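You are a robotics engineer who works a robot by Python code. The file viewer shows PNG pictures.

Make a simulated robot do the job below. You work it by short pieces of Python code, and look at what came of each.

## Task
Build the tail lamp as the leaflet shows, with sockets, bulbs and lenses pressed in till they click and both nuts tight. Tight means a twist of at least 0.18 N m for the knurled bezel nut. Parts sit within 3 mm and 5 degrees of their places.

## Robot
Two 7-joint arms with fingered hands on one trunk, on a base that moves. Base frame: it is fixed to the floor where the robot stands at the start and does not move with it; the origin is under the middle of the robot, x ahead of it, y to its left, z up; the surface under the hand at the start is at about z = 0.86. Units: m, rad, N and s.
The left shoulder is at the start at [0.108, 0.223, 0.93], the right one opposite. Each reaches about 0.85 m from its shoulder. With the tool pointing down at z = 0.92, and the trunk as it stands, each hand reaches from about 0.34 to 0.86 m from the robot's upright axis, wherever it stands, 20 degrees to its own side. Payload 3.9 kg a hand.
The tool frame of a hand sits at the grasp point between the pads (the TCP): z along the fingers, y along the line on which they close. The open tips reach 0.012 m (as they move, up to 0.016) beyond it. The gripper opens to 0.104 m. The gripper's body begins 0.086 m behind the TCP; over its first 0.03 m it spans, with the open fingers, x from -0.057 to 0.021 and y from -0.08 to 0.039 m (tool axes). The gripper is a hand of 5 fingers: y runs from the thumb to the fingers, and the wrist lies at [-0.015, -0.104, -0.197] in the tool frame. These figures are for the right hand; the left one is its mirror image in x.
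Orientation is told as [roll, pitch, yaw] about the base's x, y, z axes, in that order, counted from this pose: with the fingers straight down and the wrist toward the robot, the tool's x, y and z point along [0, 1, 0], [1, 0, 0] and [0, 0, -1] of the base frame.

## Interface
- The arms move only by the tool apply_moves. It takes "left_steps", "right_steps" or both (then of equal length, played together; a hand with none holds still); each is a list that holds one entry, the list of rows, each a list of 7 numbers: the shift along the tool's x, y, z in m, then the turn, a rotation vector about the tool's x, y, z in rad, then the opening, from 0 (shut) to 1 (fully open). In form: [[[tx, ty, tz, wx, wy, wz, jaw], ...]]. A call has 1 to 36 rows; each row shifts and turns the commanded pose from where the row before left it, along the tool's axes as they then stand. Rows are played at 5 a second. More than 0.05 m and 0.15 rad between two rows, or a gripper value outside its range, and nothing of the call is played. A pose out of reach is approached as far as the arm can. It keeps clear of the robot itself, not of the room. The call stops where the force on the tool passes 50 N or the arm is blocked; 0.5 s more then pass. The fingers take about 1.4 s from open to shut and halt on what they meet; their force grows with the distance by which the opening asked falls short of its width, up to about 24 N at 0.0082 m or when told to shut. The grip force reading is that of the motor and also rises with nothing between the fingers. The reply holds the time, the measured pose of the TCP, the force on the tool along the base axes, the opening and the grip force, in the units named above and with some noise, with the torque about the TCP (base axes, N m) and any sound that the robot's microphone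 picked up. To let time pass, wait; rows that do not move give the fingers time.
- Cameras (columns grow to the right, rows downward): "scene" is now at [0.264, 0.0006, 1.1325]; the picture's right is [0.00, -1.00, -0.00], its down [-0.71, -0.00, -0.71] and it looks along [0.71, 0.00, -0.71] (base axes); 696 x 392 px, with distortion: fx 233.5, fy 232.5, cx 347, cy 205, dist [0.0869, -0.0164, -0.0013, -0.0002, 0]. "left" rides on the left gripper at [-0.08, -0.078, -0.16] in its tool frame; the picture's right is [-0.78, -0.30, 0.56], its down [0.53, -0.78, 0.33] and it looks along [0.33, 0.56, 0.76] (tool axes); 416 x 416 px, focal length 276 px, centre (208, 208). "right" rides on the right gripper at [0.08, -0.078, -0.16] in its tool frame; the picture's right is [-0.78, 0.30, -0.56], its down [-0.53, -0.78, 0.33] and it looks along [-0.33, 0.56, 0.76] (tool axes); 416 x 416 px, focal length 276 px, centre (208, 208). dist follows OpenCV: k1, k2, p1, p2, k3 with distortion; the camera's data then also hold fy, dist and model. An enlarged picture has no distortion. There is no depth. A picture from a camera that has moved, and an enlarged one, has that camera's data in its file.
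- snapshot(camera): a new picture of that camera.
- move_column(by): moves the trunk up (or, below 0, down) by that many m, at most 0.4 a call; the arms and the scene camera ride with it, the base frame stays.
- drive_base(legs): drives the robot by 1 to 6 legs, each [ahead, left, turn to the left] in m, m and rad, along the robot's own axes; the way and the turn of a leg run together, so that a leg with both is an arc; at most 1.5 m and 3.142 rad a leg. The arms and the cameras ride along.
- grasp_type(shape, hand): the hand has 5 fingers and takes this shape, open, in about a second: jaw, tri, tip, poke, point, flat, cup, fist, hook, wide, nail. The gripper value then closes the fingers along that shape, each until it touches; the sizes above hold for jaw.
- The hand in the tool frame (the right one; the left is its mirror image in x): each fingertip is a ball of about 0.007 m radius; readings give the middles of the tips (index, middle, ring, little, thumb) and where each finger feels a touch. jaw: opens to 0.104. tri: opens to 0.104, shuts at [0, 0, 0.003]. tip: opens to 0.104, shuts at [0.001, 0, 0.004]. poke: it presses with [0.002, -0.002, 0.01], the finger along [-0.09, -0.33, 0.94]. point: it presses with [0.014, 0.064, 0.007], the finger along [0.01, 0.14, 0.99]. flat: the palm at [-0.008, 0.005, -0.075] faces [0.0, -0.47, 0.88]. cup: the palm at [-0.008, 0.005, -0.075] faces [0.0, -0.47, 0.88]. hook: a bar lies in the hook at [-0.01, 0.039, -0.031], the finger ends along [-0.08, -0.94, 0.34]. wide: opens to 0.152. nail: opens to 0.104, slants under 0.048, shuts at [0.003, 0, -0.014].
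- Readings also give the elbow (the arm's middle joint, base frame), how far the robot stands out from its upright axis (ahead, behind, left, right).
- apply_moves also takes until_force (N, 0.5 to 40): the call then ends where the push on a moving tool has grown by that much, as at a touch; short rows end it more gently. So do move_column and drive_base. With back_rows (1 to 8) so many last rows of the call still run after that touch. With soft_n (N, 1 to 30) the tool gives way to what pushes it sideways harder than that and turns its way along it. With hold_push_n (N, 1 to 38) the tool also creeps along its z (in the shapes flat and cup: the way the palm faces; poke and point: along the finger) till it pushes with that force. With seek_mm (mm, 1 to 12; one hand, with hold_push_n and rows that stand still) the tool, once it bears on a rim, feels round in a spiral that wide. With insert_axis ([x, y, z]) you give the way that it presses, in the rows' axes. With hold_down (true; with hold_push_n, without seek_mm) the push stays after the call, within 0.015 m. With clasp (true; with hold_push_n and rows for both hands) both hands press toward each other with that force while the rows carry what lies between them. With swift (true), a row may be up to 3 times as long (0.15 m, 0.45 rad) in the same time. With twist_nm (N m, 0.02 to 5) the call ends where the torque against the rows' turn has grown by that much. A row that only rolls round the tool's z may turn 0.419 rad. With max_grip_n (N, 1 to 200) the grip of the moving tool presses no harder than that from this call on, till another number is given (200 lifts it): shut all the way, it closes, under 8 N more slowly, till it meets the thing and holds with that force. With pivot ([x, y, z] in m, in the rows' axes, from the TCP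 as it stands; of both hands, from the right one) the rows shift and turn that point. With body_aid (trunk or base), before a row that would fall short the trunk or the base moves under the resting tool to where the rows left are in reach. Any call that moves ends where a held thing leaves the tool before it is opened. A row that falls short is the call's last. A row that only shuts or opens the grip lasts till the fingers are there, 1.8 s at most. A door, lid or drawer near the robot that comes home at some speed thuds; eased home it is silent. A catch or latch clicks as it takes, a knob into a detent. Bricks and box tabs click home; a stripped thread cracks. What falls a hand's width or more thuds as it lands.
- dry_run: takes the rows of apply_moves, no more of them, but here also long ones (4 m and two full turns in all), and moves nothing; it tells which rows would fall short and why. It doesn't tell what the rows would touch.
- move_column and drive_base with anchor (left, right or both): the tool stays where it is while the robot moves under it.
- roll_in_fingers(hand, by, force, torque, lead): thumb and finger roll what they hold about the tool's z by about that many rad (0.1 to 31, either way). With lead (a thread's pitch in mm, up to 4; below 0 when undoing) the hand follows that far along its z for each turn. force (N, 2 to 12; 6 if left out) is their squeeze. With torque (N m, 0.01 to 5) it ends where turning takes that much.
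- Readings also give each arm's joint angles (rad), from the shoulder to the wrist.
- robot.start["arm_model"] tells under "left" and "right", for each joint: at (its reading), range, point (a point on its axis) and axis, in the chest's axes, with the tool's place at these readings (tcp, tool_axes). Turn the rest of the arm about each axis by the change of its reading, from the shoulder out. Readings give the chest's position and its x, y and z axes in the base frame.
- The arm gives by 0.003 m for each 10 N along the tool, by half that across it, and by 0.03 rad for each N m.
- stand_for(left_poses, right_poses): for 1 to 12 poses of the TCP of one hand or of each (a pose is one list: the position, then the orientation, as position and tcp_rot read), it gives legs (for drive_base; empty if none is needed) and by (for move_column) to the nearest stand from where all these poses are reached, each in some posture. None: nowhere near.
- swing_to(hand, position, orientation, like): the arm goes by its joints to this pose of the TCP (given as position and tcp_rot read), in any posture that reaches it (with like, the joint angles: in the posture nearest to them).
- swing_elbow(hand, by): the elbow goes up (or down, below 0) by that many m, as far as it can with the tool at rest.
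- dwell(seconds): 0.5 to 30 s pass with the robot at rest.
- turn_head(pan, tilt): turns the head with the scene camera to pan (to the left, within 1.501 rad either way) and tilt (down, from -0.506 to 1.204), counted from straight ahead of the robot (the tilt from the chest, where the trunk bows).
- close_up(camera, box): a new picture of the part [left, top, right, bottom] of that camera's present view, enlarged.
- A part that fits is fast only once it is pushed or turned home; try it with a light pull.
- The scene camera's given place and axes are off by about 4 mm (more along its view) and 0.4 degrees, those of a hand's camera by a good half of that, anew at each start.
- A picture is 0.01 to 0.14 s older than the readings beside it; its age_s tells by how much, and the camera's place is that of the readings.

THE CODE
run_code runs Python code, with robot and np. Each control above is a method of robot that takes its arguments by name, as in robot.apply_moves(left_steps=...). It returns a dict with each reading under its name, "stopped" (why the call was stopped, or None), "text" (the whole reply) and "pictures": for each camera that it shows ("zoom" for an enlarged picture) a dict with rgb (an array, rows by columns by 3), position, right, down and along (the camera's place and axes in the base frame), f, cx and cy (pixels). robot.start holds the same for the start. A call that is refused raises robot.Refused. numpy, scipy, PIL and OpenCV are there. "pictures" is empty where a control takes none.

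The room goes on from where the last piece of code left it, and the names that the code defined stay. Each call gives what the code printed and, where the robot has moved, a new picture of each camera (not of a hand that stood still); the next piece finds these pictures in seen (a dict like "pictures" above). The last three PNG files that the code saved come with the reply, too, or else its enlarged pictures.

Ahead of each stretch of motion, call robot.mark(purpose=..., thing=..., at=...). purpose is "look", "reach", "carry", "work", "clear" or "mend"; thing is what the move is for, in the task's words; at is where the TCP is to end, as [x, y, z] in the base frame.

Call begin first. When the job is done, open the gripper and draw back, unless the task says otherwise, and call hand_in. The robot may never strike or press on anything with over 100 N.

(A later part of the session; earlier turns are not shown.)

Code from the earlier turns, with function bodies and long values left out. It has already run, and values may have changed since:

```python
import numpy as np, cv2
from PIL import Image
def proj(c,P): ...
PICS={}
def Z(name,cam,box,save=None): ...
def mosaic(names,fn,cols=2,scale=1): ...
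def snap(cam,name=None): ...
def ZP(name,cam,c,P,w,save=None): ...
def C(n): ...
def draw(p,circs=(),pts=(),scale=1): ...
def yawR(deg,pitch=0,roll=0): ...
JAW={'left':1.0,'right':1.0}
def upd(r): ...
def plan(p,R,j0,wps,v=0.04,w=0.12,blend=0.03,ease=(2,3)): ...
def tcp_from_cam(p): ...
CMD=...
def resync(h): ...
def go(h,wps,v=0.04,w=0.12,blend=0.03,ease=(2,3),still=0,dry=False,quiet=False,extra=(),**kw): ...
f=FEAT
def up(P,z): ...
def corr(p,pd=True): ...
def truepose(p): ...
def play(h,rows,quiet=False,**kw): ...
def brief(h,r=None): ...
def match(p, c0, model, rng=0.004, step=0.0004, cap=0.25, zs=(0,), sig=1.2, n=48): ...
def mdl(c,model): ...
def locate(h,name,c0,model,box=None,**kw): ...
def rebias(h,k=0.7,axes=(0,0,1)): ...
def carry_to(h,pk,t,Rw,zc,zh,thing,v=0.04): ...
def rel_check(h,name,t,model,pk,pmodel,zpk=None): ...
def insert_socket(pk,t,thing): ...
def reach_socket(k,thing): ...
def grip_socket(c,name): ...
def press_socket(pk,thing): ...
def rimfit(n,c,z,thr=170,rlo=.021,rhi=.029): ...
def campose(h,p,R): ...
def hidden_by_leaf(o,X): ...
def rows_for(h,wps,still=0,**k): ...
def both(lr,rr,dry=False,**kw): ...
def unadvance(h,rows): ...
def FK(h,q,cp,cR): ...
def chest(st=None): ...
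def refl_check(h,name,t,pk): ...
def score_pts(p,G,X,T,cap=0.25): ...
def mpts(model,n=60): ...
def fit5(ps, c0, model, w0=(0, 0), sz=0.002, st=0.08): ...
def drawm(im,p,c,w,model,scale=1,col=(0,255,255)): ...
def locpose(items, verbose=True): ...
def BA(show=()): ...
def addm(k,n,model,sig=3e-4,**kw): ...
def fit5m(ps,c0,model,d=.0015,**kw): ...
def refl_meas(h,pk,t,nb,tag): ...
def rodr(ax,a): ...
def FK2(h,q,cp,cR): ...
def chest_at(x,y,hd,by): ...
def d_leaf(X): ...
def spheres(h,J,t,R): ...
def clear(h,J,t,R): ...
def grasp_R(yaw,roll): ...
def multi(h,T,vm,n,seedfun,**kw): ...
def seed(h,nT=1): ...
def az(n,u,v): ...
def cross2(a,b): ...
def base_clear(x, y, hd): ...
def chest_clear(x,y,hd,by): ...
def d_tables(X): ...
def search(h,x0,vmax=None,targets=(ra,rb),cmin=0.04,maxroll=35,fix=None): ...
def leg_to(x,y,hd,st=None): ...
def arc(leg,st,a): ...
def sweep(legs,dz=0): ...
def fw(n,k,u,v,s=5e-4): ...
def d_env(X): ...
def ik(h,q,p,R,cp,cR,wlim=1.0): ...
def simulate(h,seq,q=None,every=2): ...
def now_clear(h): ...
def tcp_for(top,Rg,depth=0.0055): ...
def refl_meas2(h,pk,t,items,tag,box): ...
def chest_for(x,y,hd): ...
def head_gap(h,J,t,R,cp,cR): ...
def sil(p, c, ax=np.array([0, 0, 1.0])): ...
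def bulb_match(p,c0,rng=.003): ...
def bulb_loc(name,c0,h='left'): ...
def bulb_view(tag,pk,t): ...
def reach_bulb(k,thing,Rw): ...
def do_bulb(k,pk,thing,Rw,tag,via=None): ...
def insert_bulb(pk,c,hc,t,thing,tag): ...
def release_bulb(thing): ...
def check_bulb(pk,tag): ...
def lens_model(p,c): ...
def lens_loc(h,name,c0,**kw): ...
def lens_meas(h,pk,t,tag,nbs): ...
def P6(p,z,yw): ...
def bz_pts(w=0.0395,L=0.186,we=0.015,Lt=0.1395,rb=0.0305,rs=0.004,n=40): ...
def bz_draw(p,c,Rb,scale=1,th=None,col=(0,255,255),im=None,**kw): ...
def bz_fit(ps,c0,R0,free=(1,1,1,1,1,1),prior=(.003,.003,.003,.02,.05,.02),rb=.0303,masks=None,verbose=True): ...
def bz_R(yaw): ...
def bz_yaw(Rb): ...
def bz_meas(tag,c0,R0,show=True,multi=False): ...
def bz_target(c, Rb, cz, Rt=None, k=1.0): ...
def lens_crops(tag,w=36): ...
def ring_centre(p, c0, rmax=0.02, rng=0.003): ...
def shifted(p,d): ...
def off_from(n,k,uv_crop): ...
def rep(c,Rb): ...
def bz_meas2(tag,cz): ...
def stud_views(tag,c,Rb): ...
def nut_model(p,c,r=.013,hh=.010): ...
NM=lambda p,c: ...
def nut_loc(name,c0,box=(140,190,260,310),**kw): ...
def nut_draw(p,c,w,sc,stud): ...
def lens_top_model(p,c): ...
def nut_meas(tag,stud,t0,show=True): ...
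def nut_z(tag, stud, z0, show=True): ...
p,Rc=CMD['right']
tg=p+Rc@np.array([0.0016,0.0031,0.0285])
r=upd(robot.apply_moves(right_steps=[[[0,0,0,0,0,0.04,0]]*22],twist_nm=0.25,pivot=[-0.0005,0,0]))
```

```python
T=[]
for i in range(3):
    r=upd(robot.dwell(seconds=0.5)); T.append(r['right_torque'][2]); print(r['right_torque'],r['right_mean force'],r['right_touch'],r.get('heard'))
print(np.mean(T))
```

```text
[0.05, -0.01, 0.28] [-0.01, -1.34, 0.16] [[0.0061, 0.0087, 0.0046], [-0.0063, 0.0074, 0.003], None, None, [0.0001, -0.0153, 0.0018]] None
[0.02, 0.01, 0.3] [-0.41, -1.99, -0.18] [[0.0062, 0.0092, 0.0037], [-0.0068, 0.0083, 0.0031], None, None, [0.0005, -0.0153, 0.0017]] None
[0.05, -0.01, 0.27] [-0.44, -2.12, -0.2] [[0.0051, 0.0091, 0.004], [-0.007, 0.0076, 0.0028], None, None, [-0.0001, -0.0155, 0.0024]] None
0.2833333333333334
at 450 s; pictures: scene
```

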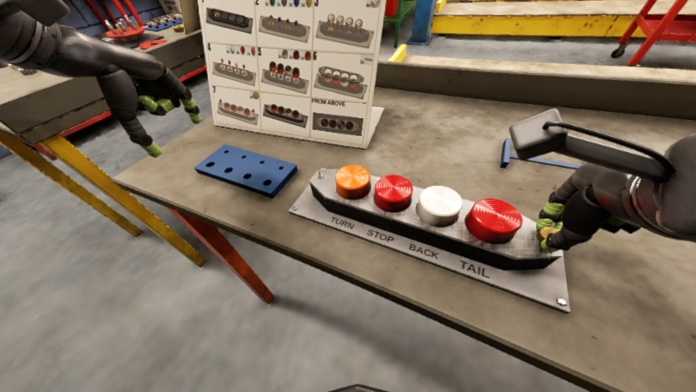

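```python
resync('right'); p,Rc=CMD['right']
YN1=yawR(-10)
for yl in(25,35):
    seq=[(up(p,0.95),Rc,0.5),(up(f['n1'],0.94),YN1,0.5),(up(f['n1'],0.875),YN1,0.4),(up(f['n1'],0.965),YN1,0.4),(up(f['studL'],0.965),yawR(yl),0),(up(f['studL'],0.923),yawR(yl),0),(up(f['studL'],0.923),yawR(yl-60),0)]
    print(yl); simulate('right',plan(p,Rc,0.38,seq,0.045,0.13,0.0,(0,0)),every=2)
JAW['right']=0.4
lr=rows_for('left',[(np.array([0.46,0.47,1.0]),yawR(5),0.7)],v=0.02)
for yl in(25,35):
    seq=[(up(p,0.965),Rc,0.5),(up(f['studL'],0.965),yawR(yl),0),(up(f['studL'],0.923),yawR(yl),0),(up(f['studL'],0.923),yawR(yl-60),0)]
    both(lr,rows_for('right',seq,v=0.04,w=0.12,blend=0,ease=(0,0)),dry=True)
JAW['right']=0
```

```text
25
0 [ 0.436 -0.209  0.949] err 0.0 q [ 2.6  0.9 -1.8  2.3 -1.6  1.6 -1.5] elb [ 0.24 -0.47  1.14] env 0.353 2 tips 0.35 tab 0.11 0.155
2 [ 0.485 -0.285  0.945] err 0.0 q [ 2.6  1.1 -1.9  2.2 -1.7  1.5 -1.9] elb [ 0.2  -0.51  1.09] env 0.33 2 tips 0.342 tab 0.106 0.145
4 [ 0.533 -0.36   0.941] err 0.0 q [ 2.5  1.2 -1.9  1.9 -1.7  1.4 -2.3] elb [ 0.19 -0.53  1.07] env 0.265 2 tips 0.277 tab 0.102 0.134
6 [ 0.54  -0.372  0.887] err 0.0 q [ 2.4  1.3 -2.   2.  -1.8  1.2 -2.3] elb [ 0.18 -0.53  1.05] env 0.25 2 tips 0.266 tab 0.048 0.123
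8 [ 0.54  -0.36   0.965] err 0.0 q [ 2.5  1.2 -1.9  1.9 -1.7  1.4 -2.3] elb [ 0.19 -0.52  1.08] env 0.264 2 tips 0.272 tab 0.126 0.138
10 [ 0.534 -0.27   0.965] err 0.0 q [ 2.5  1.1 -1.9  2.  -1.7  1.4 -2.2] elb [ 0.23 -0.5   1.1 ] env 0.292 2 tips 0.301 tab 0.126 0.144
12 [ 0.529 -0.18   0.965] err 0.0 q [ 2.5  0.9 -1.8  2.  -1.6  1.3 -2.1] elb [ 0.27 -0.46  1.13] env 0.265 2 tips 0.268 tab 0.126 0.148
14 [ 0.524 -0.09   0.965] err 0.0 q [ 2.5  0.6 -1.8  1.9 -1.6  1.3 -2. ] elb [ 0.31 -0.4   1.15] env 0.192 2 tips 0.194 tab 0.126 0.151
16 [ 0.519 -0.     0.965] err 0.0 q [ 2.4  0.4 -1.7  1.8 -1.6  1.2 -1.9] elb [ 0.34 -0.34  1.17] env 0.145 2 tips 0.144 tab 0.126 0.151
18 [0.513 0.089 0.965] err 0.0 q [ 2.4  0.2 -1.7  1.7 -1.6  1.2 -2. ] elb [ 0.36 -0.26  1.17] env 0.146 2 tips 0.141 tab 0.126 0.152
20 [0.511 0.137 0.924] err 0.0 q [ 2.3  0.  -1.7  1.6 -1.7  1.1 -1.9] elb [ 0.38 -0.22  1.15] env 0.136 2 tips 0.131 tab 0.085 0.148
22 [0.511 0.137 0.924] err 0.0 q [ 2.4 -0.  -1.8  1.6 -1.6  1.3 -1.7] elb [ 0.37 -0.19  1.17] env 0.131 2 tips 0.127 tab 0.085 0.152
24 [0.511 0.137 0.924] err 0.0 q [ 2.4 -0.1 -1.8  1.5 -1.6  1.4 -1.5] elb [ 0.36 -0.16  1.17] env 0.129 2 tips 0.126 tab 0.085 0.155
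26 [0.511 0.137 0.923] err 0.0 q [ 2.4 -0.2 -1.8  1.4 -1.5  1.5 -1.3] elb [ 0.35 -0.14  1.17] env 0.13 2 tips 0.126 tab 0.084 0.157
28 [0.511 0.137 0.923] err 0.0 q [ 2.4 -0.3 -1.8  1.2 -1.4  1.7 -1.1] elb [ 0.35 -0.11  1.16] env 0.134 2 tips 0.129 tab 0.084 0.157
35
0 [ 0.436 -0.209  0.949] err 0.0 q [ 2.6  0.9 -1.8  2.3 -1.6  1.6 -1.5] elb [ 0.24 -0.47  1.14] env 0.353 2 tips 0.35 tab 0.11 0.155
2 [ 0.485 -0.285  0.945] err 0.0 q [ 2.6  1.1 -1.9  2.2 -1.7  1.5 -1.9] elb [ 0.2  -0.51  1.09] env 0.33 2 tips 0.342 tab 0.106 0.145
4 [ 0.533 -0.36   0.941] err 0.0 q [ 2.5  1.2 -1.9  1.9 -1.7  1.4 -2.3] elb [ 0.19 -0.53  1.07] env 0.265 2 tips 0.277 tab 0.102 0.134
6 [ 0.54  -0.372  0.887] err 0.0 q [ 2.4  1.3 -2.   2.  -1.8  1.2 -2.3] elb [ 0.18 -0.53  1.05] env 0.25 2 tips 0.266 tab 0.048 0.123
8 [ 0.54  -0.36   0.965] err 0.0 q [ 2.5  1.2 -1.9  1.9 -1.7  1.4 -2.3] elb [ 0.19 -0.52  1.08] env 0.264 2 tips 0.272 tab 0.126 0.138
10 [ 0.534 -0.27   0.965] err 0.0 q [ 2.5  1.1 -1.9  2.  -1.6  1.3 -2.2] elb [ 0.23 -0.5   1.1 ] env 0.292 2 tips 0.301 tab 0.126 0.144
12 [ 0.529 -0.18   0.965] err 0.0 q [ 2.5  0.9 -1.8  2.  -1.6  1.3 -2.1] elb [ 0.27 -0.46  1.13] env 0.262 2 tips 0.266 tab 0.126 0.147
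14 [ 0.524 -0.09   0.965] err 0.0 q [ 2.4  0.7 -1.8  1.9 -1.6  1.2 -2.1] elb [ 0.31 -0.41  1.15] env 0.189 2 tips 0.192 tab 0.126 0.15
16 [ 0.519 -0.     0.965] err 0.0 q [ 2.4  0.4 -1.7  1.8 -1.6  1.2 -2.1] elb [ 0.34 -0.35  1.16] env 0.145 2 tips 0.143 tab 0.126 0.15
18 [0.513 0.089 0.965] err 0.0 q [ 2.4  0.2 -1.7  1.7 -1.6  1.1 -2.1] elb [ 0.37 -0.27  1.16] env 0.15 2 tips 0.145 tab 0.126 0.15
20 [0.511 0.137 0.924] err 0.0 q [ 2.3  0.1 -1.7  1.6 -1.6  1.1 -2.1] elb [ 0.38 -0.23  1.15] env 0.141 2 tips 0.135 tab 0.085 0.144
22 [0.511 0.137 0.924] err 0.0 q [ 2.4  0.  -1.8  1.6 -1.7  1.2 -1.8] elb [ 0.37 -0.21  1.16] env 0.134 2 tips 0.13 tab 0.085 0.151
24 [0.511 0.137 0.924] err 0.0 q [ 2.4 -0.1 -1.8  1.5 -1.6  1.3 -1.6] elb [ 0.36 -0.18  1.17] env 0.13 2 tips 0.126 tab 0.085 0.154
26 [0.511 0.137 0.923] err 0.0 q [ 2.4 -0.2 -1.8  1.5 -1.6  1.4 -1.4] elb [ 0.35 -0.15  1.17] env 0.129 2 tips 0.126 tab 0.084 0.156
28 [0.511 0.137 0.923] err 0.0 q [ 2.4 -0.2 -1.8  1.3 -1.5  1.6 -1.2] elb [ 0.35 -0.13  1.17] env 0.131 2 tips 0.127 tab 0.084 0.158
20 every row is in reach
left fingertips at the last pose, as now bent (base frame): [[0.504, 0.474, 0.996], [0.456, 0.479, 1.048], [0.451, 0.495, 1.056], [0.449, 0.506, 1.062], [0.416, 0.466, 0.997]]
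right fingertips at the last pose, as now bent (base frame): [[0.529, 0.137, 0.916], [0.518, 0.123, 0.917], [0.496, 0.119, 0.986], [0.489, 0.111, 0.99], [0.5, 0.147, 0.918]]
20 every row is in reach
left fingertips at the last pose, as now bent (base frame): [[0.504, 0.474, 0.996], [0.456, 0.479, 1.048], [0.451, 0.495, 1.056], [0.449, 0.506, 1.062], [0.416, 0.466, 0.997]]
right fingertips at the last pose, as now bent (base frame): [[0.529, 0.14, 0.916], [0.521, 0.124, 0.917], [0.499, 0.116, 0.986], [0.494, 0.107, 0.99], [0.499, 0.144, 0.918]]
at 450 s; pictures: scene
```

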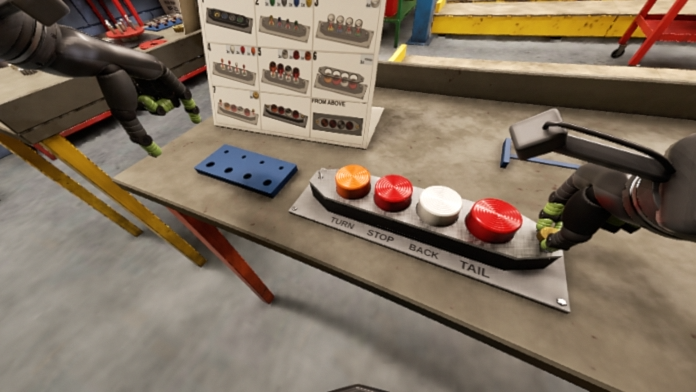

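```python
robot.mark(purpose='clear',thing='right nut',at=[float(x) for x in up(p,0.95)])
r=play('right',[[0,0,0,0,0,0,0.45]]); print(r.get('heard'))
robot.mark(purpose='reach',thing='second knurled nut',at=[float(x) for x in up(f['n1'],0.875)])
resync('right'); p,Rc=CMD['right']
wr=[(up(p,0.955),Rc,0.5),(up(f['n1'],0.945)+[-.01,.015,0],YN1,0.9),(up(f['n1'],0.912),YN1,1.0)]
r=go('right',wr,v=0.035,blend=[.02,.025],ease=(3,4))
r=upd(robot.grasp_type(shape='tip',hand='right')); JAW['right']=1.0
c,t,im=nut_loc('N1a',f['n1'],box=(120,200,240,320),rng=.005); Image.fromarray(im).save('a.png')
ZP('N2q','scene',corr(snap('scene')),up(f['studR'],.92),116,save='b.png')
```

```text
right t 451.9 pos [0.4284, -0.1921, 0.9196] rot [-0.002, 0.0, -0.4] F [0.2, 0.7, 0.9] T [-0.01, -0.01, 0.01] w 0.0472 gf 0.2 tips [[0.009, 0.0299, 0.0036], [0.0003, -0.0319, 0.0029]]
   | right_mean force: [-0.02, -0.89, 0.14]
   now [ 0.4269 -0.1926  0.923 ] err mm [0.2 0.7 0.3] rot err [ 0.     0.002 -0.007]
None
right t 454.7 pos [0.5412, -0.3727, 0.9082] rot [0.002, 0.001, -0.178] F [-0.2, 0.2, -0.6] T [-0.02, 0.0, 0.0] w 0.0978 gf 0.0 tips [[0.0091, 0.0578, 0.0034], [-0.0005, -0.0605, 0.002]]
   now [ 0.5411 -0.3723  0.9115] err mm [ 0.8  0.  -0.5] rot err [ 0.003  0.003 -0.003]
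N1a [ 0.5403 -0.3726  0.8754] 0.93 vs guess [ 0.  -0.3  0. ] in tool [-0.6 -0.7 36.3]
at 456 s; pictures: scene, right, a.png, b.png
```

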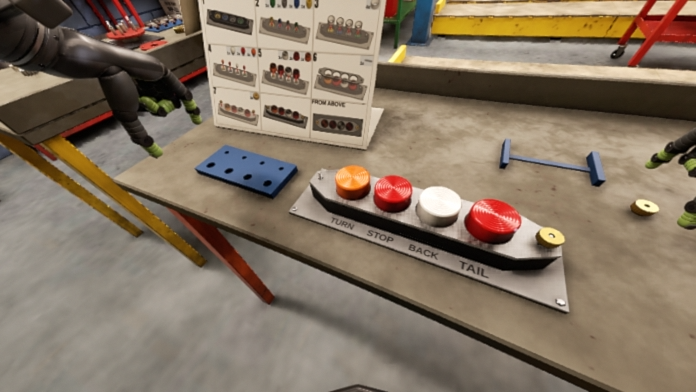

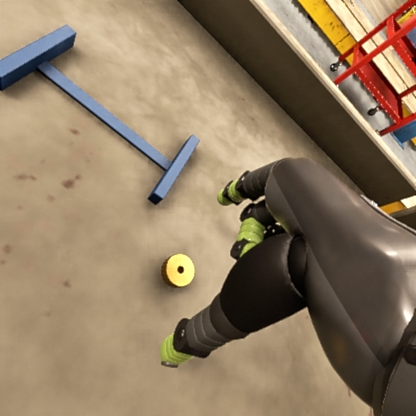

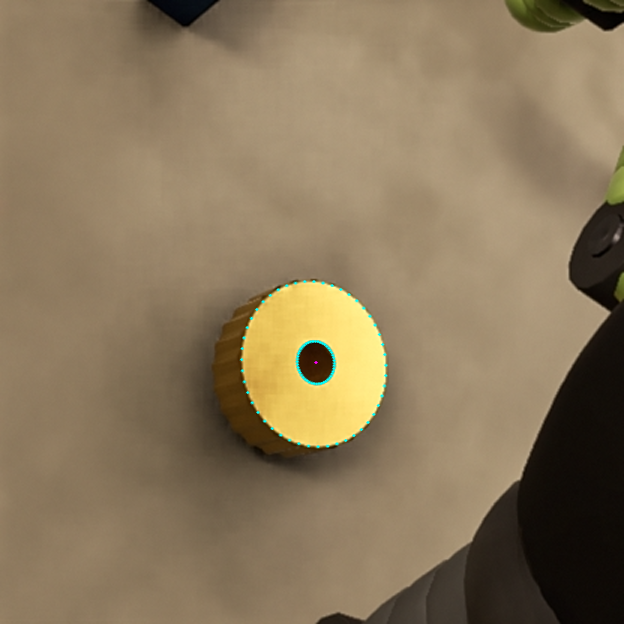

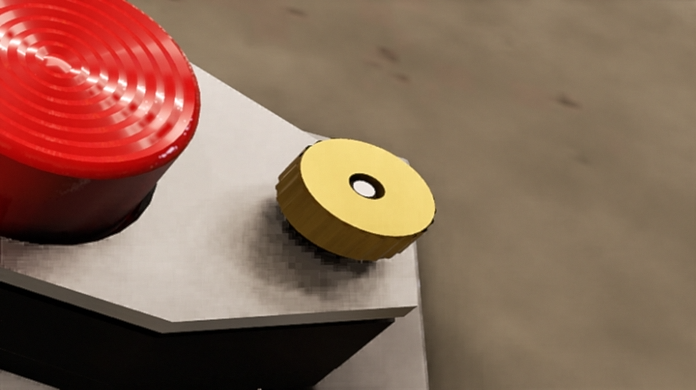

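```python
p,Rc=CMD['right']; tg=p+Rc@np.array([-0.0006,-0.0005,0.0360])
r=go('right',[(up(tg,0.897),YN1,0.45),(tg,YN1,0.35)],v=0.008,ease=(1,2),still=1)
c,t,im=nut_loc('N1b',f['n1'],box=(150,190,250,290),rng=.004,zs=(-.002,-.001,0,.001,.002)); Image.fromarray(im).save('a.png')
```

```text
right t 460.4 pos [0.5403, -0.3724, 0.8742] rot [0.002, -0.001, -0.178] F [-0.5, 0.3, 0.2] T [0.0, -0.02, -0.03] w 0.0367 gf 0.0 tips [[0.0, 0.0254, 0.0038], [-0.0001, -0.0265, 0.0026]]
   now [ 0.5404 -0.3725  0.876 ] err mm [0.7 0.3 0. ] rot err [ 0.004  0.    -0.002]
N1b [ 0.5397 -0.3729  0.8754] 0.88 vs guess [-0.6 -0.6  0. ] in tool [-0.5 -0.6  0.6]
at 460 s; pictures: scene, right, a.png
```

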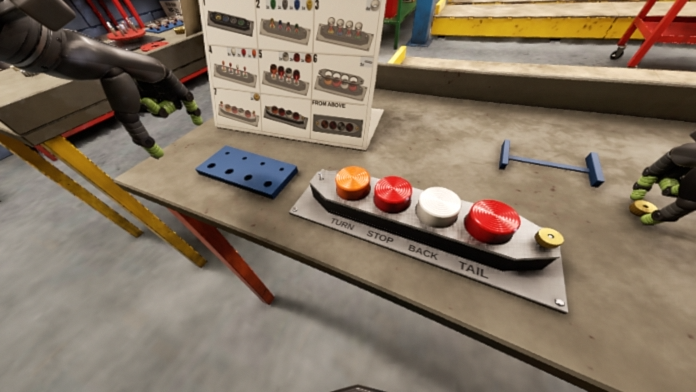

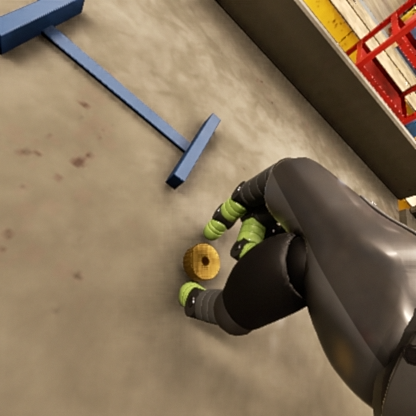

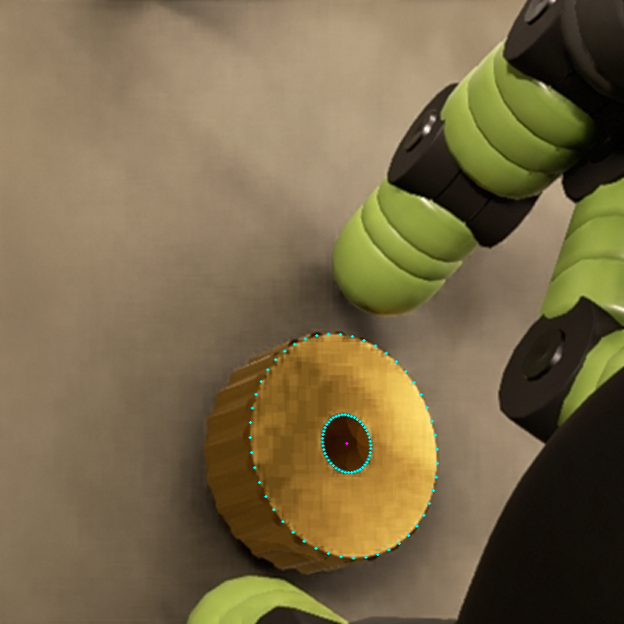

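```python
r=play('right',[[-0.0004,0,0.0008,0,0,0,0.3],[0,0,0,0,0,0,0.0]],max_grip_n=6)
c,t,im=nut_loc('N1c',f['n1'],box=(150,190,250,290),rng=.004,zs=(-.002,-.001,0,.001,.002)); Image.fromarray(im).save('a.png')
tN=t.copy(); YL=yawR(10); off=YL@tN; off[2]=0; tg=f['studL']-off
wr=[(up(CMD['right'][0],0.965),None,0),(up(tg,0.972)+[.004,-.02,0],YL,0),(up(tg,0.946),YL,0)]
rr=rows_for('right',wr,v=0.04,blend=[.045,.018],ease=(3,4),still=2)
lr=rows_for('left',[(np.array([0.46,0.47,1.0]),yawR(5),0.7)],v=0.015,ease=(2,3))
both(lr,rr,dry=True)
simulate('left',plan(*CMD['left'],0.7,[(np.array([0.46,0.47,1.0]),yawR(5),0.7)],0.04))
```

```text
right t 462.4 pos [0.5401, -0.3729, 0.8719] rot [0.002, -0.001, -0.178] F [0.9, 0.5, 0.3] T [-0.02, -0.03, 0.01] w 0.0243 gf 6.2 tips [[0.0001, 0.0189, 0.0042], [0.0017, -0.0164, 0.0036]]
   | right_touch: [[-0.0004, 0.0138, 0.0038], -, -, -, [0.0015, -0.0105, 0.0034]]
   now [ 0.5383 -0.3715  0.8759] err mm [-1.3  1.8  0.7] rot err [ 0.003  0.002 -0.003]
N1c [ 0.5408 -0.3717  0.8764] 0.88 vs guess [0.5 0.6 1. ] in tool [ 0.2  2.5 -0.5]
21 every row is in reach
left fingertips at the last pose, as now bent (base frame): [[0.503, 0.474, 0.997], [0.456, 0.479, 1.049], [0.451, 0.495, 1.057], [0.449, 0.506, 1.063], [0.416, 0.467, 0.997]]
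right fingertips at the last pose, as now bent (base frame): [[0.528, 0.14, 0.939], [0.507, 0.128, 0.998], [0.507, 0.111, 1.005], [0.507, 0.1, 1.01], [0.492, 0.134, 0.94]]
0 [0.485 0.361 0.998] err 0.0 q [ 2.5  1.4 -1.6  2.   1.6 -1.5  0.5] elb [0.17 0.54 1.05] env 0.212 2 tips 0.208 tab 0.159 0.247
2 [0.472 0.418 0.999] err 0.0 q [ 2.5  1.5 -1.6  1.9  1.6 -1.6  0.5] elb [0.14 0.55 1.03] env 0.231 2 tips 0.227 tab 0.162 0.251
4 [0.462 0.461 1.   ] err 0.0 q [ 2.5  1.5 -1.6  1.8  1.5 -1.6  0.4] elb [0.13 0.55 1.02] env 0.246 2 tips 0.242 tab 0.163 0.256
5 [0.46 0.47 1.  ] err 0.0 q [ 2.5  1.5 -1.6  1.8  1.5 -1.6  0.4] elb [0.12 0.55 1.02] env 0.249 2 tips 0.245 tab 0.163 0.257
at 462 s; pictures: scene, right, a.png
```

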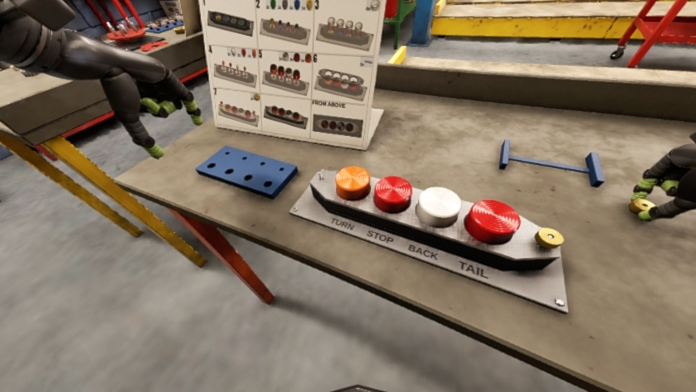

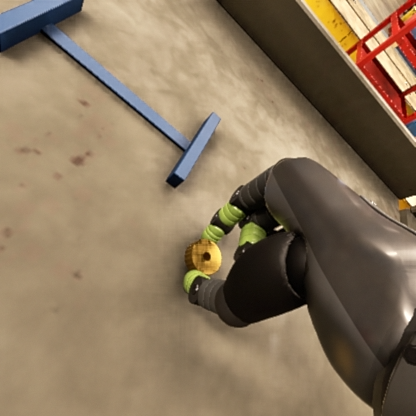

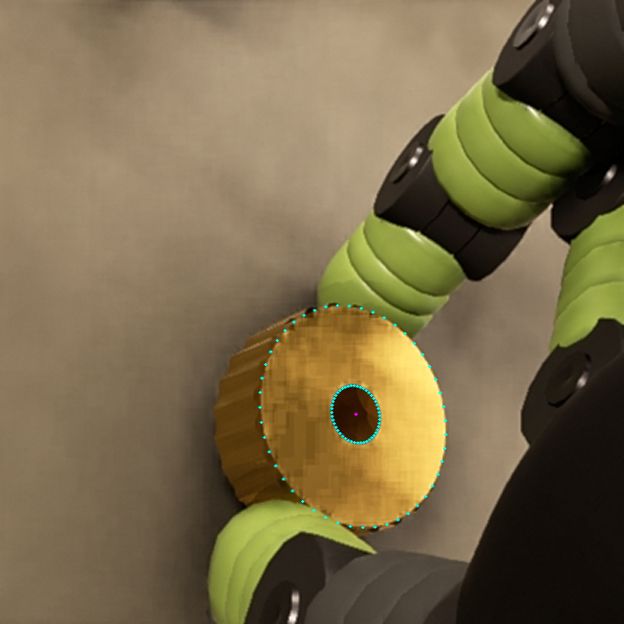

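```python
robot.mark(purpose='carry',thing='second nut onto the left stud',at=[float(x) for x in up(tg,0.927)])
r=both(lr,rr)
pz=corr(Z('N1d','right',(130,200,240,310))); tp,R=tcp_from_cam(PICS['N1d'])
cN,wN,s=fit5m([pz],tp+R@tN,NM(0,0)+nut_model(pz,tp+R@tN,r=.0127)[2:],sz=.001,st=.08,d=.001); print(cN,np.degrees(wN),s,'in tool',R.T@(cN-tp))
pr=corr(snap('right'))
p2=corr(ZP('N1d_s','right',pr,up(f['studL'],.912),70)); p3=corr(ZP('N1d_b1','right',pr,f['b1'],70)); p4=corr(ZP('N1d_b2','right',pr,f['b2'],70))
mosaic([draw(p2,circs=[(up(f['studL'],z),.003) for z in(.9075,.914,.9205)],scale=1.3),draw(p3,circs=[(f['b1'],.004)],pts=proj(p3,f['b1']),scale=1.3),draw(p4,circs=[(f['b2'],.004)],pts=proj(p4,f['b2']),scale=1.3)],'a.png',3)
ps=corr(ZP('N1ds','scene',corr(snap('scene')),up(f['studL'],.925),116))
mosaic([nut_draw(pz,cN,wN,1.5,f['studL']),nut_draw(ps,cN,wN,1.5,f['studL'])],'b.png',2,0.9)
```

```text
left t 466.7 pos [0.4615, 0.4707, 1.0014] rot [0.003, 0.0, 0.088] F [0.0, 0.4, 0.9] T [0.01, 0.0, 0.0] w 0.0749 gf 0.1 tips [[0.0, 0.0421, 0.0044], [0.0001, -0.0451, 0.0025]]
   | left_mean force: [-0.2, 0.27, -0.11]
   now [0.46   0.4707 1.0011] err mm [-0.   0.7  1.1] rot err [ 0.005  0.002 -0.003]
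right t 466.7 pos [0.5097, 0.1369, 0.9433] rot [-0.001, 0.0, 0.177] F [-1.2, 0.0, 0.6] T [0.01, -0.02, 0.0] w 0.0239 gf 6.3 tips [[0.0001, 0.0189, 0.0042], [-0.0013, -0.0171, 0.0026]]
   | right_mean force: [0.03, -0.1, -0.73]
   | right_touch: [[-0.0013, 0.0139, 0.0037], -, -, -, [-0.0004, -0.0115, 0.0029]]
   now [0.5085 0.1356 0.9456] err mm [ 0.4 -0.5 -0.4] rot err [ 0.001 -0.     0.001]
[0.5116 0.1349 0.9452] [-0.9786  0.6678  0.    ] 0.8563413523694465 in tool [-0.0012  0.0029  0.0004]
at 467 s; pictures: scene, right, left, a.png, b.png
```

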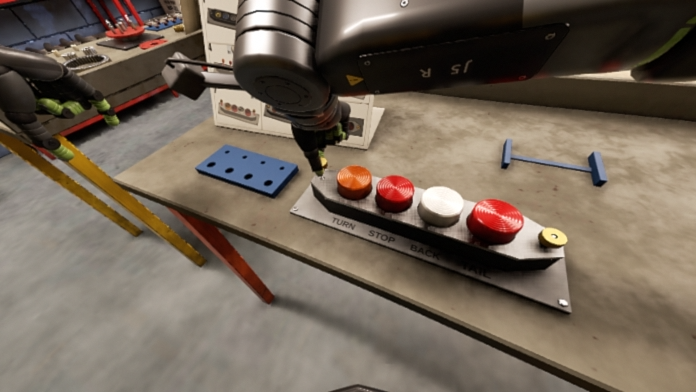

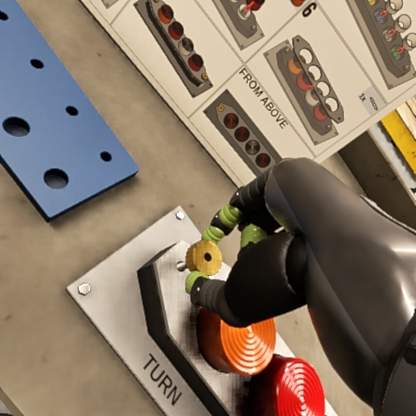

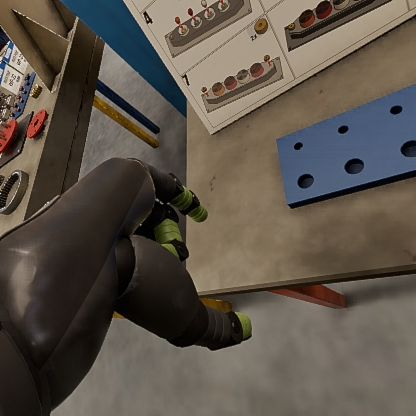

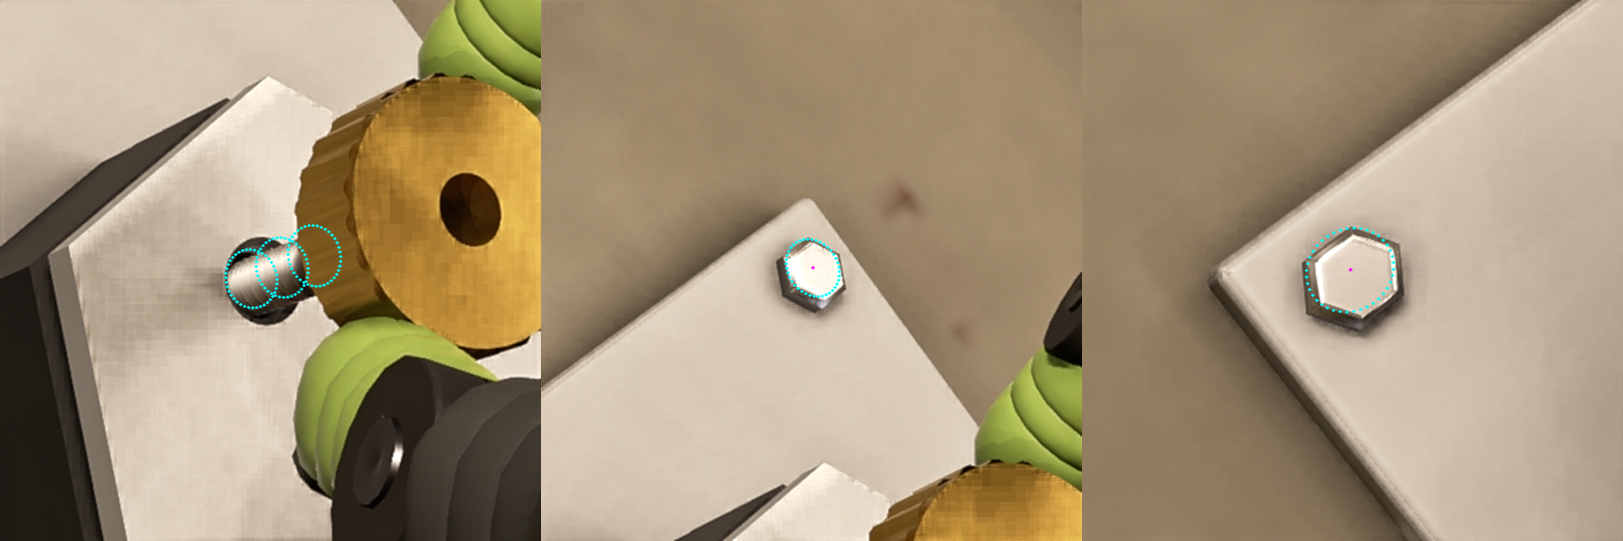

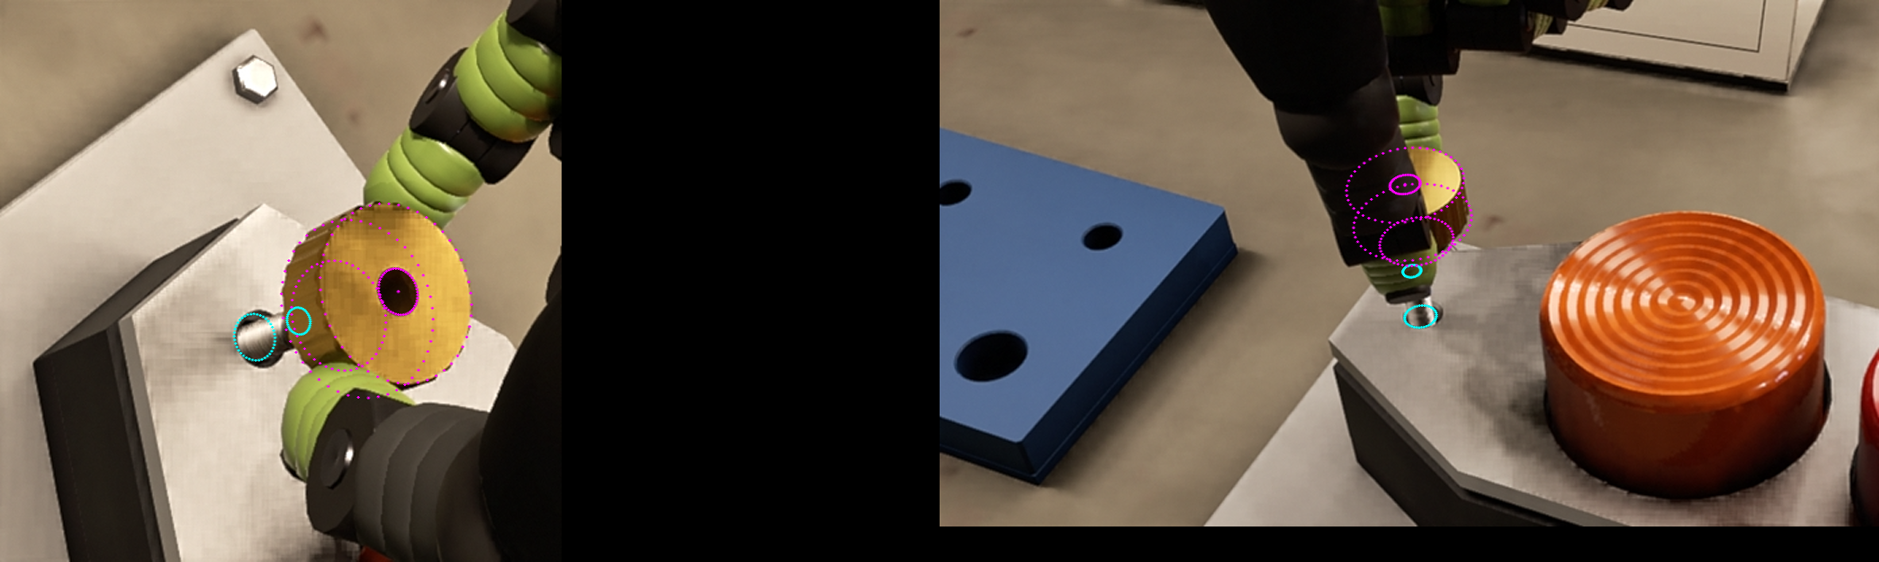

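```python
p=CMD['right'][0]+[-0.0008,0.0015,0]
r=go('right',[(p-[0,0,.005],None,0),(p-[0,0,.0215],None,0)],v=0.002,blend=0.002,ease=(0,1),until_force=4); print(CMD['right'][0])
cN,wN,tp,R=nut_meas('N1e',f['studL'],np.array([-.001,.0029,.0002]))
```

```text
right t 469.9 pos [0.5087, 0.1376, 0.9247] rot [0.001, 0.0, 0.177] F [-0.5, -0.5, 3.5] T [0.01, 0.05, 0.03] w 0.0232 gf 5.6 tips [[-0.0005, 0.0175, 0.0036], [0.0001, -0.0176, 0.0029]]
   | right_touch: [[-0.0012, 0.0136, 0.0039], -, -, -, [0.0009, -0.0119, 0.0033]]
   | stopped in row 12 (right hand): the force on the tool changed by as much as was asked; the commanded pose now lies on the row's line, as far along as the tool got
   now [0.5074 0.1374 0.9275] err mm [ 0.1 -0.2  2.8] rot err [ 0.002 -0.001  0.003]
[0.5074 0.1376 0.9247]
hand [0.5104 0.1358 0.9268] tilt [-0.3 -0.9  0. ] 0.83 in tool [-0.002   0.0026  0.0007]
at 470 s; pictures: scene, right, a.png
```

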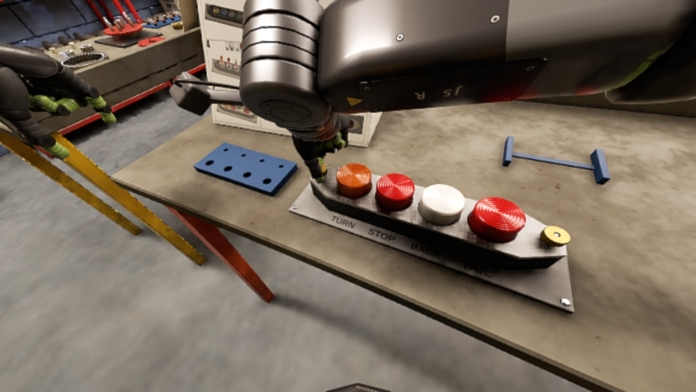

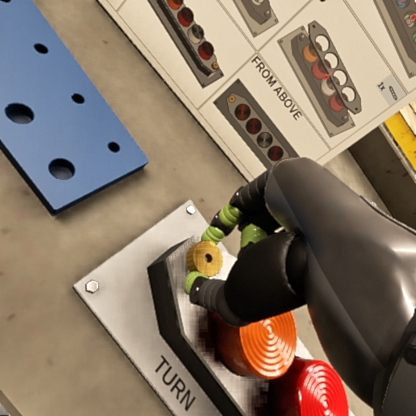

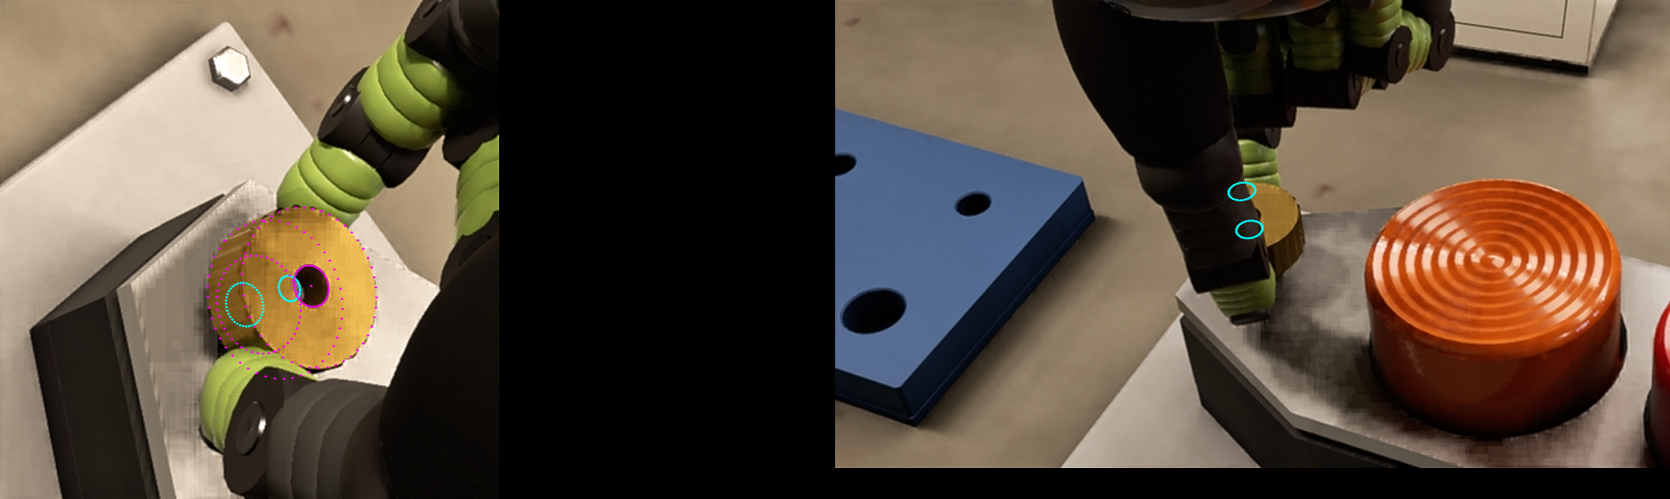

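```python
robot.mark(purpose='work',thing='screw down the left nut',at=[float(x) for x in up(f['studL'],0.923)])
r=upd(robot.roll_in_fingers(hand='right',by=6.28,force=7,torque=0.1,lead=1.25)); brief('right',r)
cN,wN,tp,R=nut_meas('N1f',f['studL'],np.array([-.0015,.0026,.0005])); print(tp)
```

```text
right t 488.4 pos [0.5096, 0.137, 0.9239] rot [0.001, 0.0, 0.177] F [0.1, -0.3, -0.5] T [0.03, -0.01, 0.03] w 0.0295 gf 0.1 tips [[0.0071, 0.021, 0.003], [-0.007, -0.02, 0.0035]]
   | fingers rolled: 6.301
   | strokes: 9
hand [0.5099 0.1353 0.9244] tilt [-0.3 -0.8  0. ] 0.87 in tool [-0.0027  0.003   0.0007]
[0.5065 0.1374 0.9251]
at 488 s; pictures: scene, right, a.png
```

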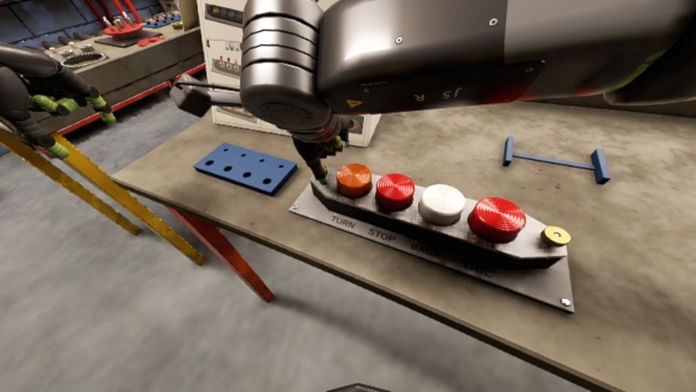

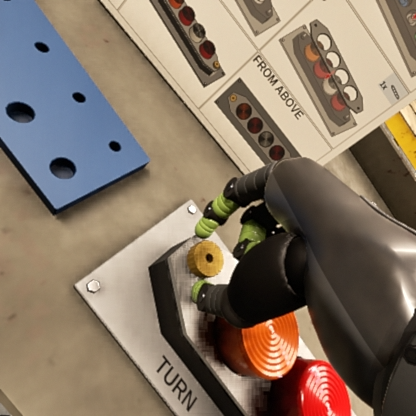

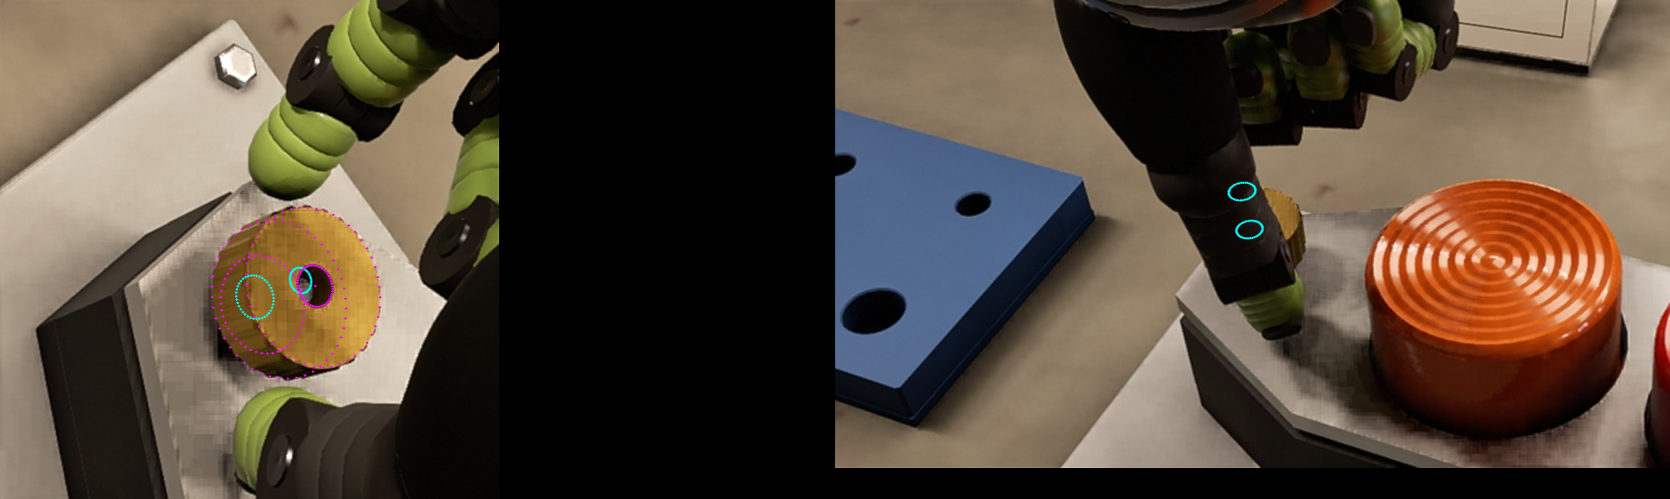

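```python
resync('right'); JAW['right']=0.3
r=play('right',[[-0.0012,0.0013,0,0,0,0,0.3],[-0.0012,0.0013,0,0,0,0,0.3]])
r=upd(robot.roll_in_fingers(hand='right',by=14.0,force=9,torque=0.1,lead=1.25)); brief('right',r)
cN,wN,tp,R=nut_meas('N1g',f['studL'],np.array([0,.0003,.0005])); print(tp)
```

```text
right t 489.2 pos [0.5114, 0.1372, 0.9232] rot [0.001, 0.0, 0.177] F [-0.1, -1.3, 1.6] T [0.0, -0.02, 0.02] w 0.029 gf 0.0 tips [[-0.0001, 0.0232, 0.0035], [0.0001, -0.0227, 0.0031]]
   now [0.51   0.1361 0.9253] err mm [0.5 0.7 0.2] rot err [-0.     0.001  0.001]
right t 533.1 pos [0.5121, 0.1386, 0.9206] rot [0.001, 0.0, 0.177] F [-0.4, 0.2, 0.1] T [-0.02, 0.01, -0.02] w 0.029 gf 0.2 tips [[0.0057, 0.0206, 0.0043], [-0.0056, -0.0211, 0.0029]]
   | right_mean force: [0.3, -0.14, -0.06]
   | fingers rolled: 13.963
   | strokes: 21
hand [0.5097 0.1361 0.9208] tilt [-0.1 -0.9  0. ] 0.87 in tool [-0.0004  0.0001  0.001 ]
[0.5096 0.1365 0.9218]
at 533 s; pictures: scene, right, a.png
```

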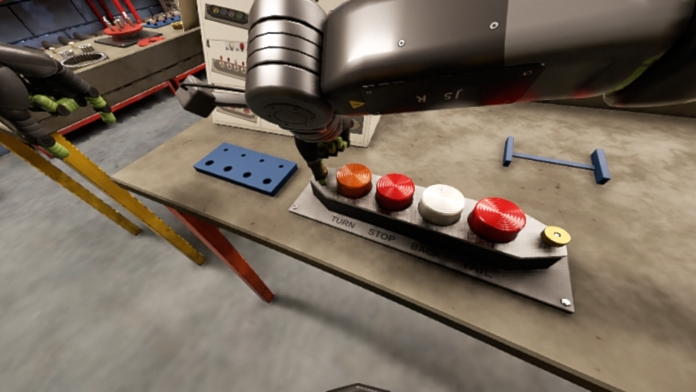

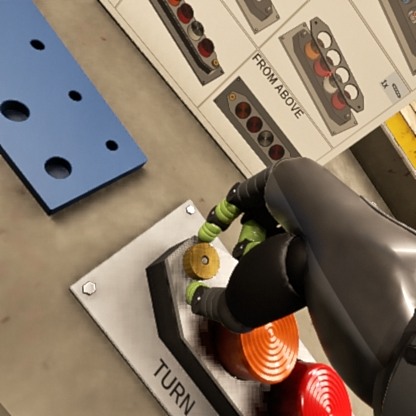

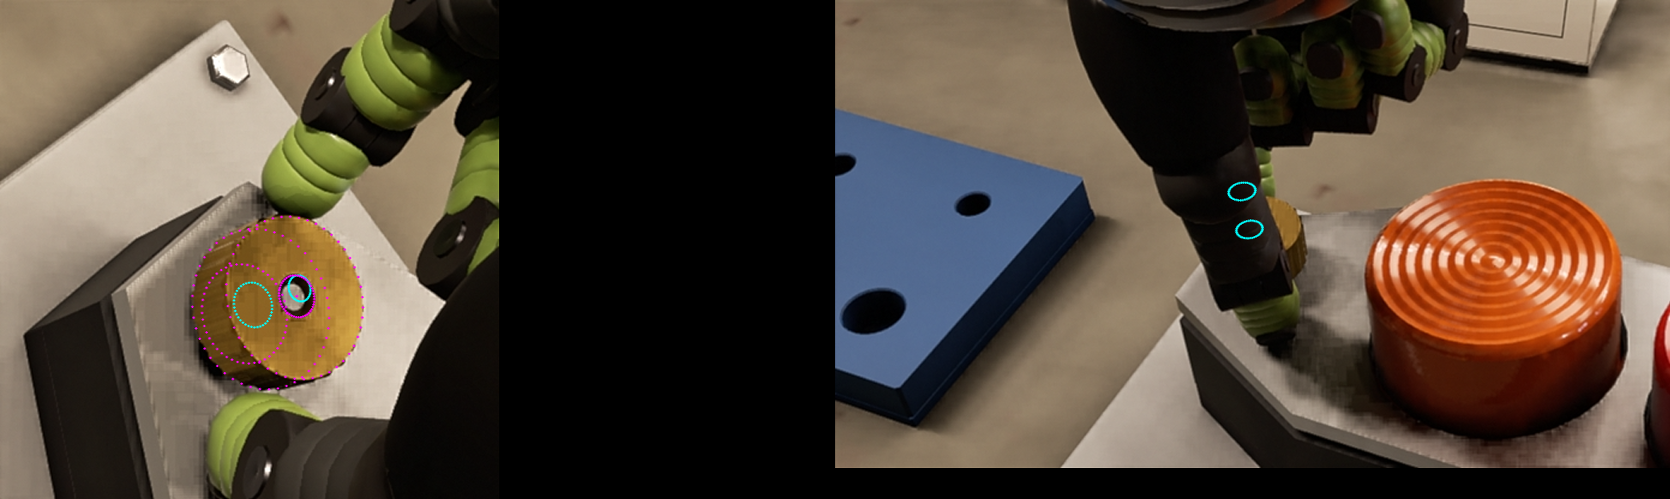

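```python
def stud_depth(n,c0):
    p=C(n); c,s=match(p,c0,NM(0,0),rng=.004)
    best=[]
    for dz in np.arange(0,.005,.0001):
        _,sc=match(p,c-[0,0,dz],[(0,.002)],rng=1e-5,step=1e-5,sig=0.8); best.append(sc)
    dz=np.argmax(best)*.0001; u,v=proj(p,c)[0]; sc=5
    im=draw(p,circs=[(c,.0032),(c-[0,0,dz],.002)],scale=sc); U,V=int(u*sc),int(v*sc)
    print(n,'stud below top mm',round(dz*1000,1),round(max(best),2)); return im[V-130:V+130,U-130:U+130]
def topc(n,t):
    tp,R=tcp_from_cam(PICS[n]); return tp+R@np.array(t)
mosaic([stud_depth(n,topc(n,t)) for n,t in(('N2j',(0,.0005,.0003)),('N2k',(.0003,.0002,.0008)),('N2o',(-.0007,0,0)),('N2p',(-.0015,-.0013,-.0003)),('N1f',(-.0027,.003,.0007)),('N1g',(-.0004,.0001,.001)))],'a.png',6)
```

```text
N2j stud below top mm 3.3 0.7
N2k stud below top mm 1.1 0.95
N2o stud below top mm 0.9 0.96
N2p stud below top mm 0.8 0.95
N1f stud below top mm 3.2 0.7
N1g stud below top mm 0.8 0.95
at 533 s; pictures: a.png
```

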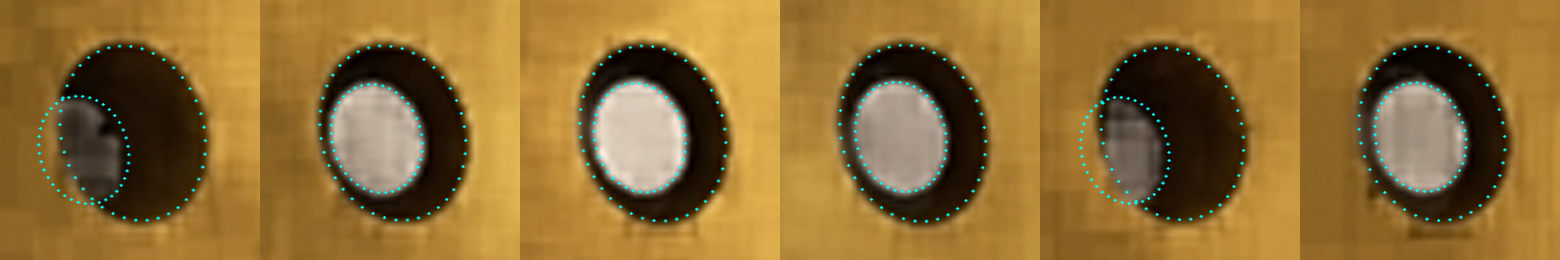

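```python
robot.mark(purpose='work',thing='tighten the left nut',at=[float(x) for x in up(f['studL'],0.923)])
resync('right')
r=play('right',[[-0.0003,0,0.001,0,0,0,0.3],[0,0,0,0,0,0,0],[0,0,0,0,0,0,0],[0,0,0,0,0,0,0]],max_grip_n=20)
print(robot.dry_run(right_steps=[[[0,0,0,0,0,0.04,0]]*22])['text'])
r=upd(robot.apply_moves(right_steps=[[[0,0,0,0,0,0.04,0]]*22],twist_nm=0.25,pivot=[0,0,0])); brief('right',r); print(r['right_fingertips'])
cN,wN,tp,R=nut_meas('N1h',f['studL'],np.array([0,0,0])); print(tp)
```

```text
right t 534.8 pos [0.5121, 0.136, 0.9202] rot [-0.001, 0.0, 0.177] F [0.3, -0.1, 0.7] T [0.03, 0.06, 0.05] w 0.0153 gf 11.8 tips [[0.0013, 0.0115, 0.0027], [-0.0006, -0.0155, 0.0031]]
   | right_mean force: [-0.7, -0.41, 2.64]
   | right_touch: [[0.0011, 0.0112, 0.003], -, -, -, [-0.0005, -0.0143, 0.003]]
   now [0.5094 0.136  0.9216] err mm [-0.2 -0.2  0.8] rot err [-0. -0. -0.]
every row is in reach
right fingertips at the last pose, as now bent (base frame): [[0.521, 0.129, 0.916], [0.503, 0.131, 0.972], [0.491, 0.121, 0.98], [0.482, 0.112, 0.986], [0.499, 0.146, 0.916]]
right t 539.6 pos [0.5142, 0.1372, 0.9203] rot [0.002, -0.003, -0.703] F [6.4, 5.6, -0.8] T [-0.02, -0.06, 0.02] w 0.0082 gf 20.2 tips [[0.0019, 0.0089, 0.0032], [-0.0117, -0.0131, 0.0006]]
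   | right_touch: [[0.002, 0.0087, 0.0031], -, -, -, [-0.0111, -0.0118, 0.0014]]
[[0.0019, 0.0089, 0.0032], [-0.0075, -0.0024, -0.0582], [-0.0252, -0.0038, -0.0644], [-0.0377, -0.0055, -0.0702], [-0.0117, -0.0131, 0.0006]]
hand [0.5107 0.1375 0.9219] tilt [-0.1 -0.2  0. ] 0.78 in tool [-0.0036 -0.0012 -0.    ]
[0.514  0.1395 0.9218]
at 540 s; pictures: scene, right, a.png
```

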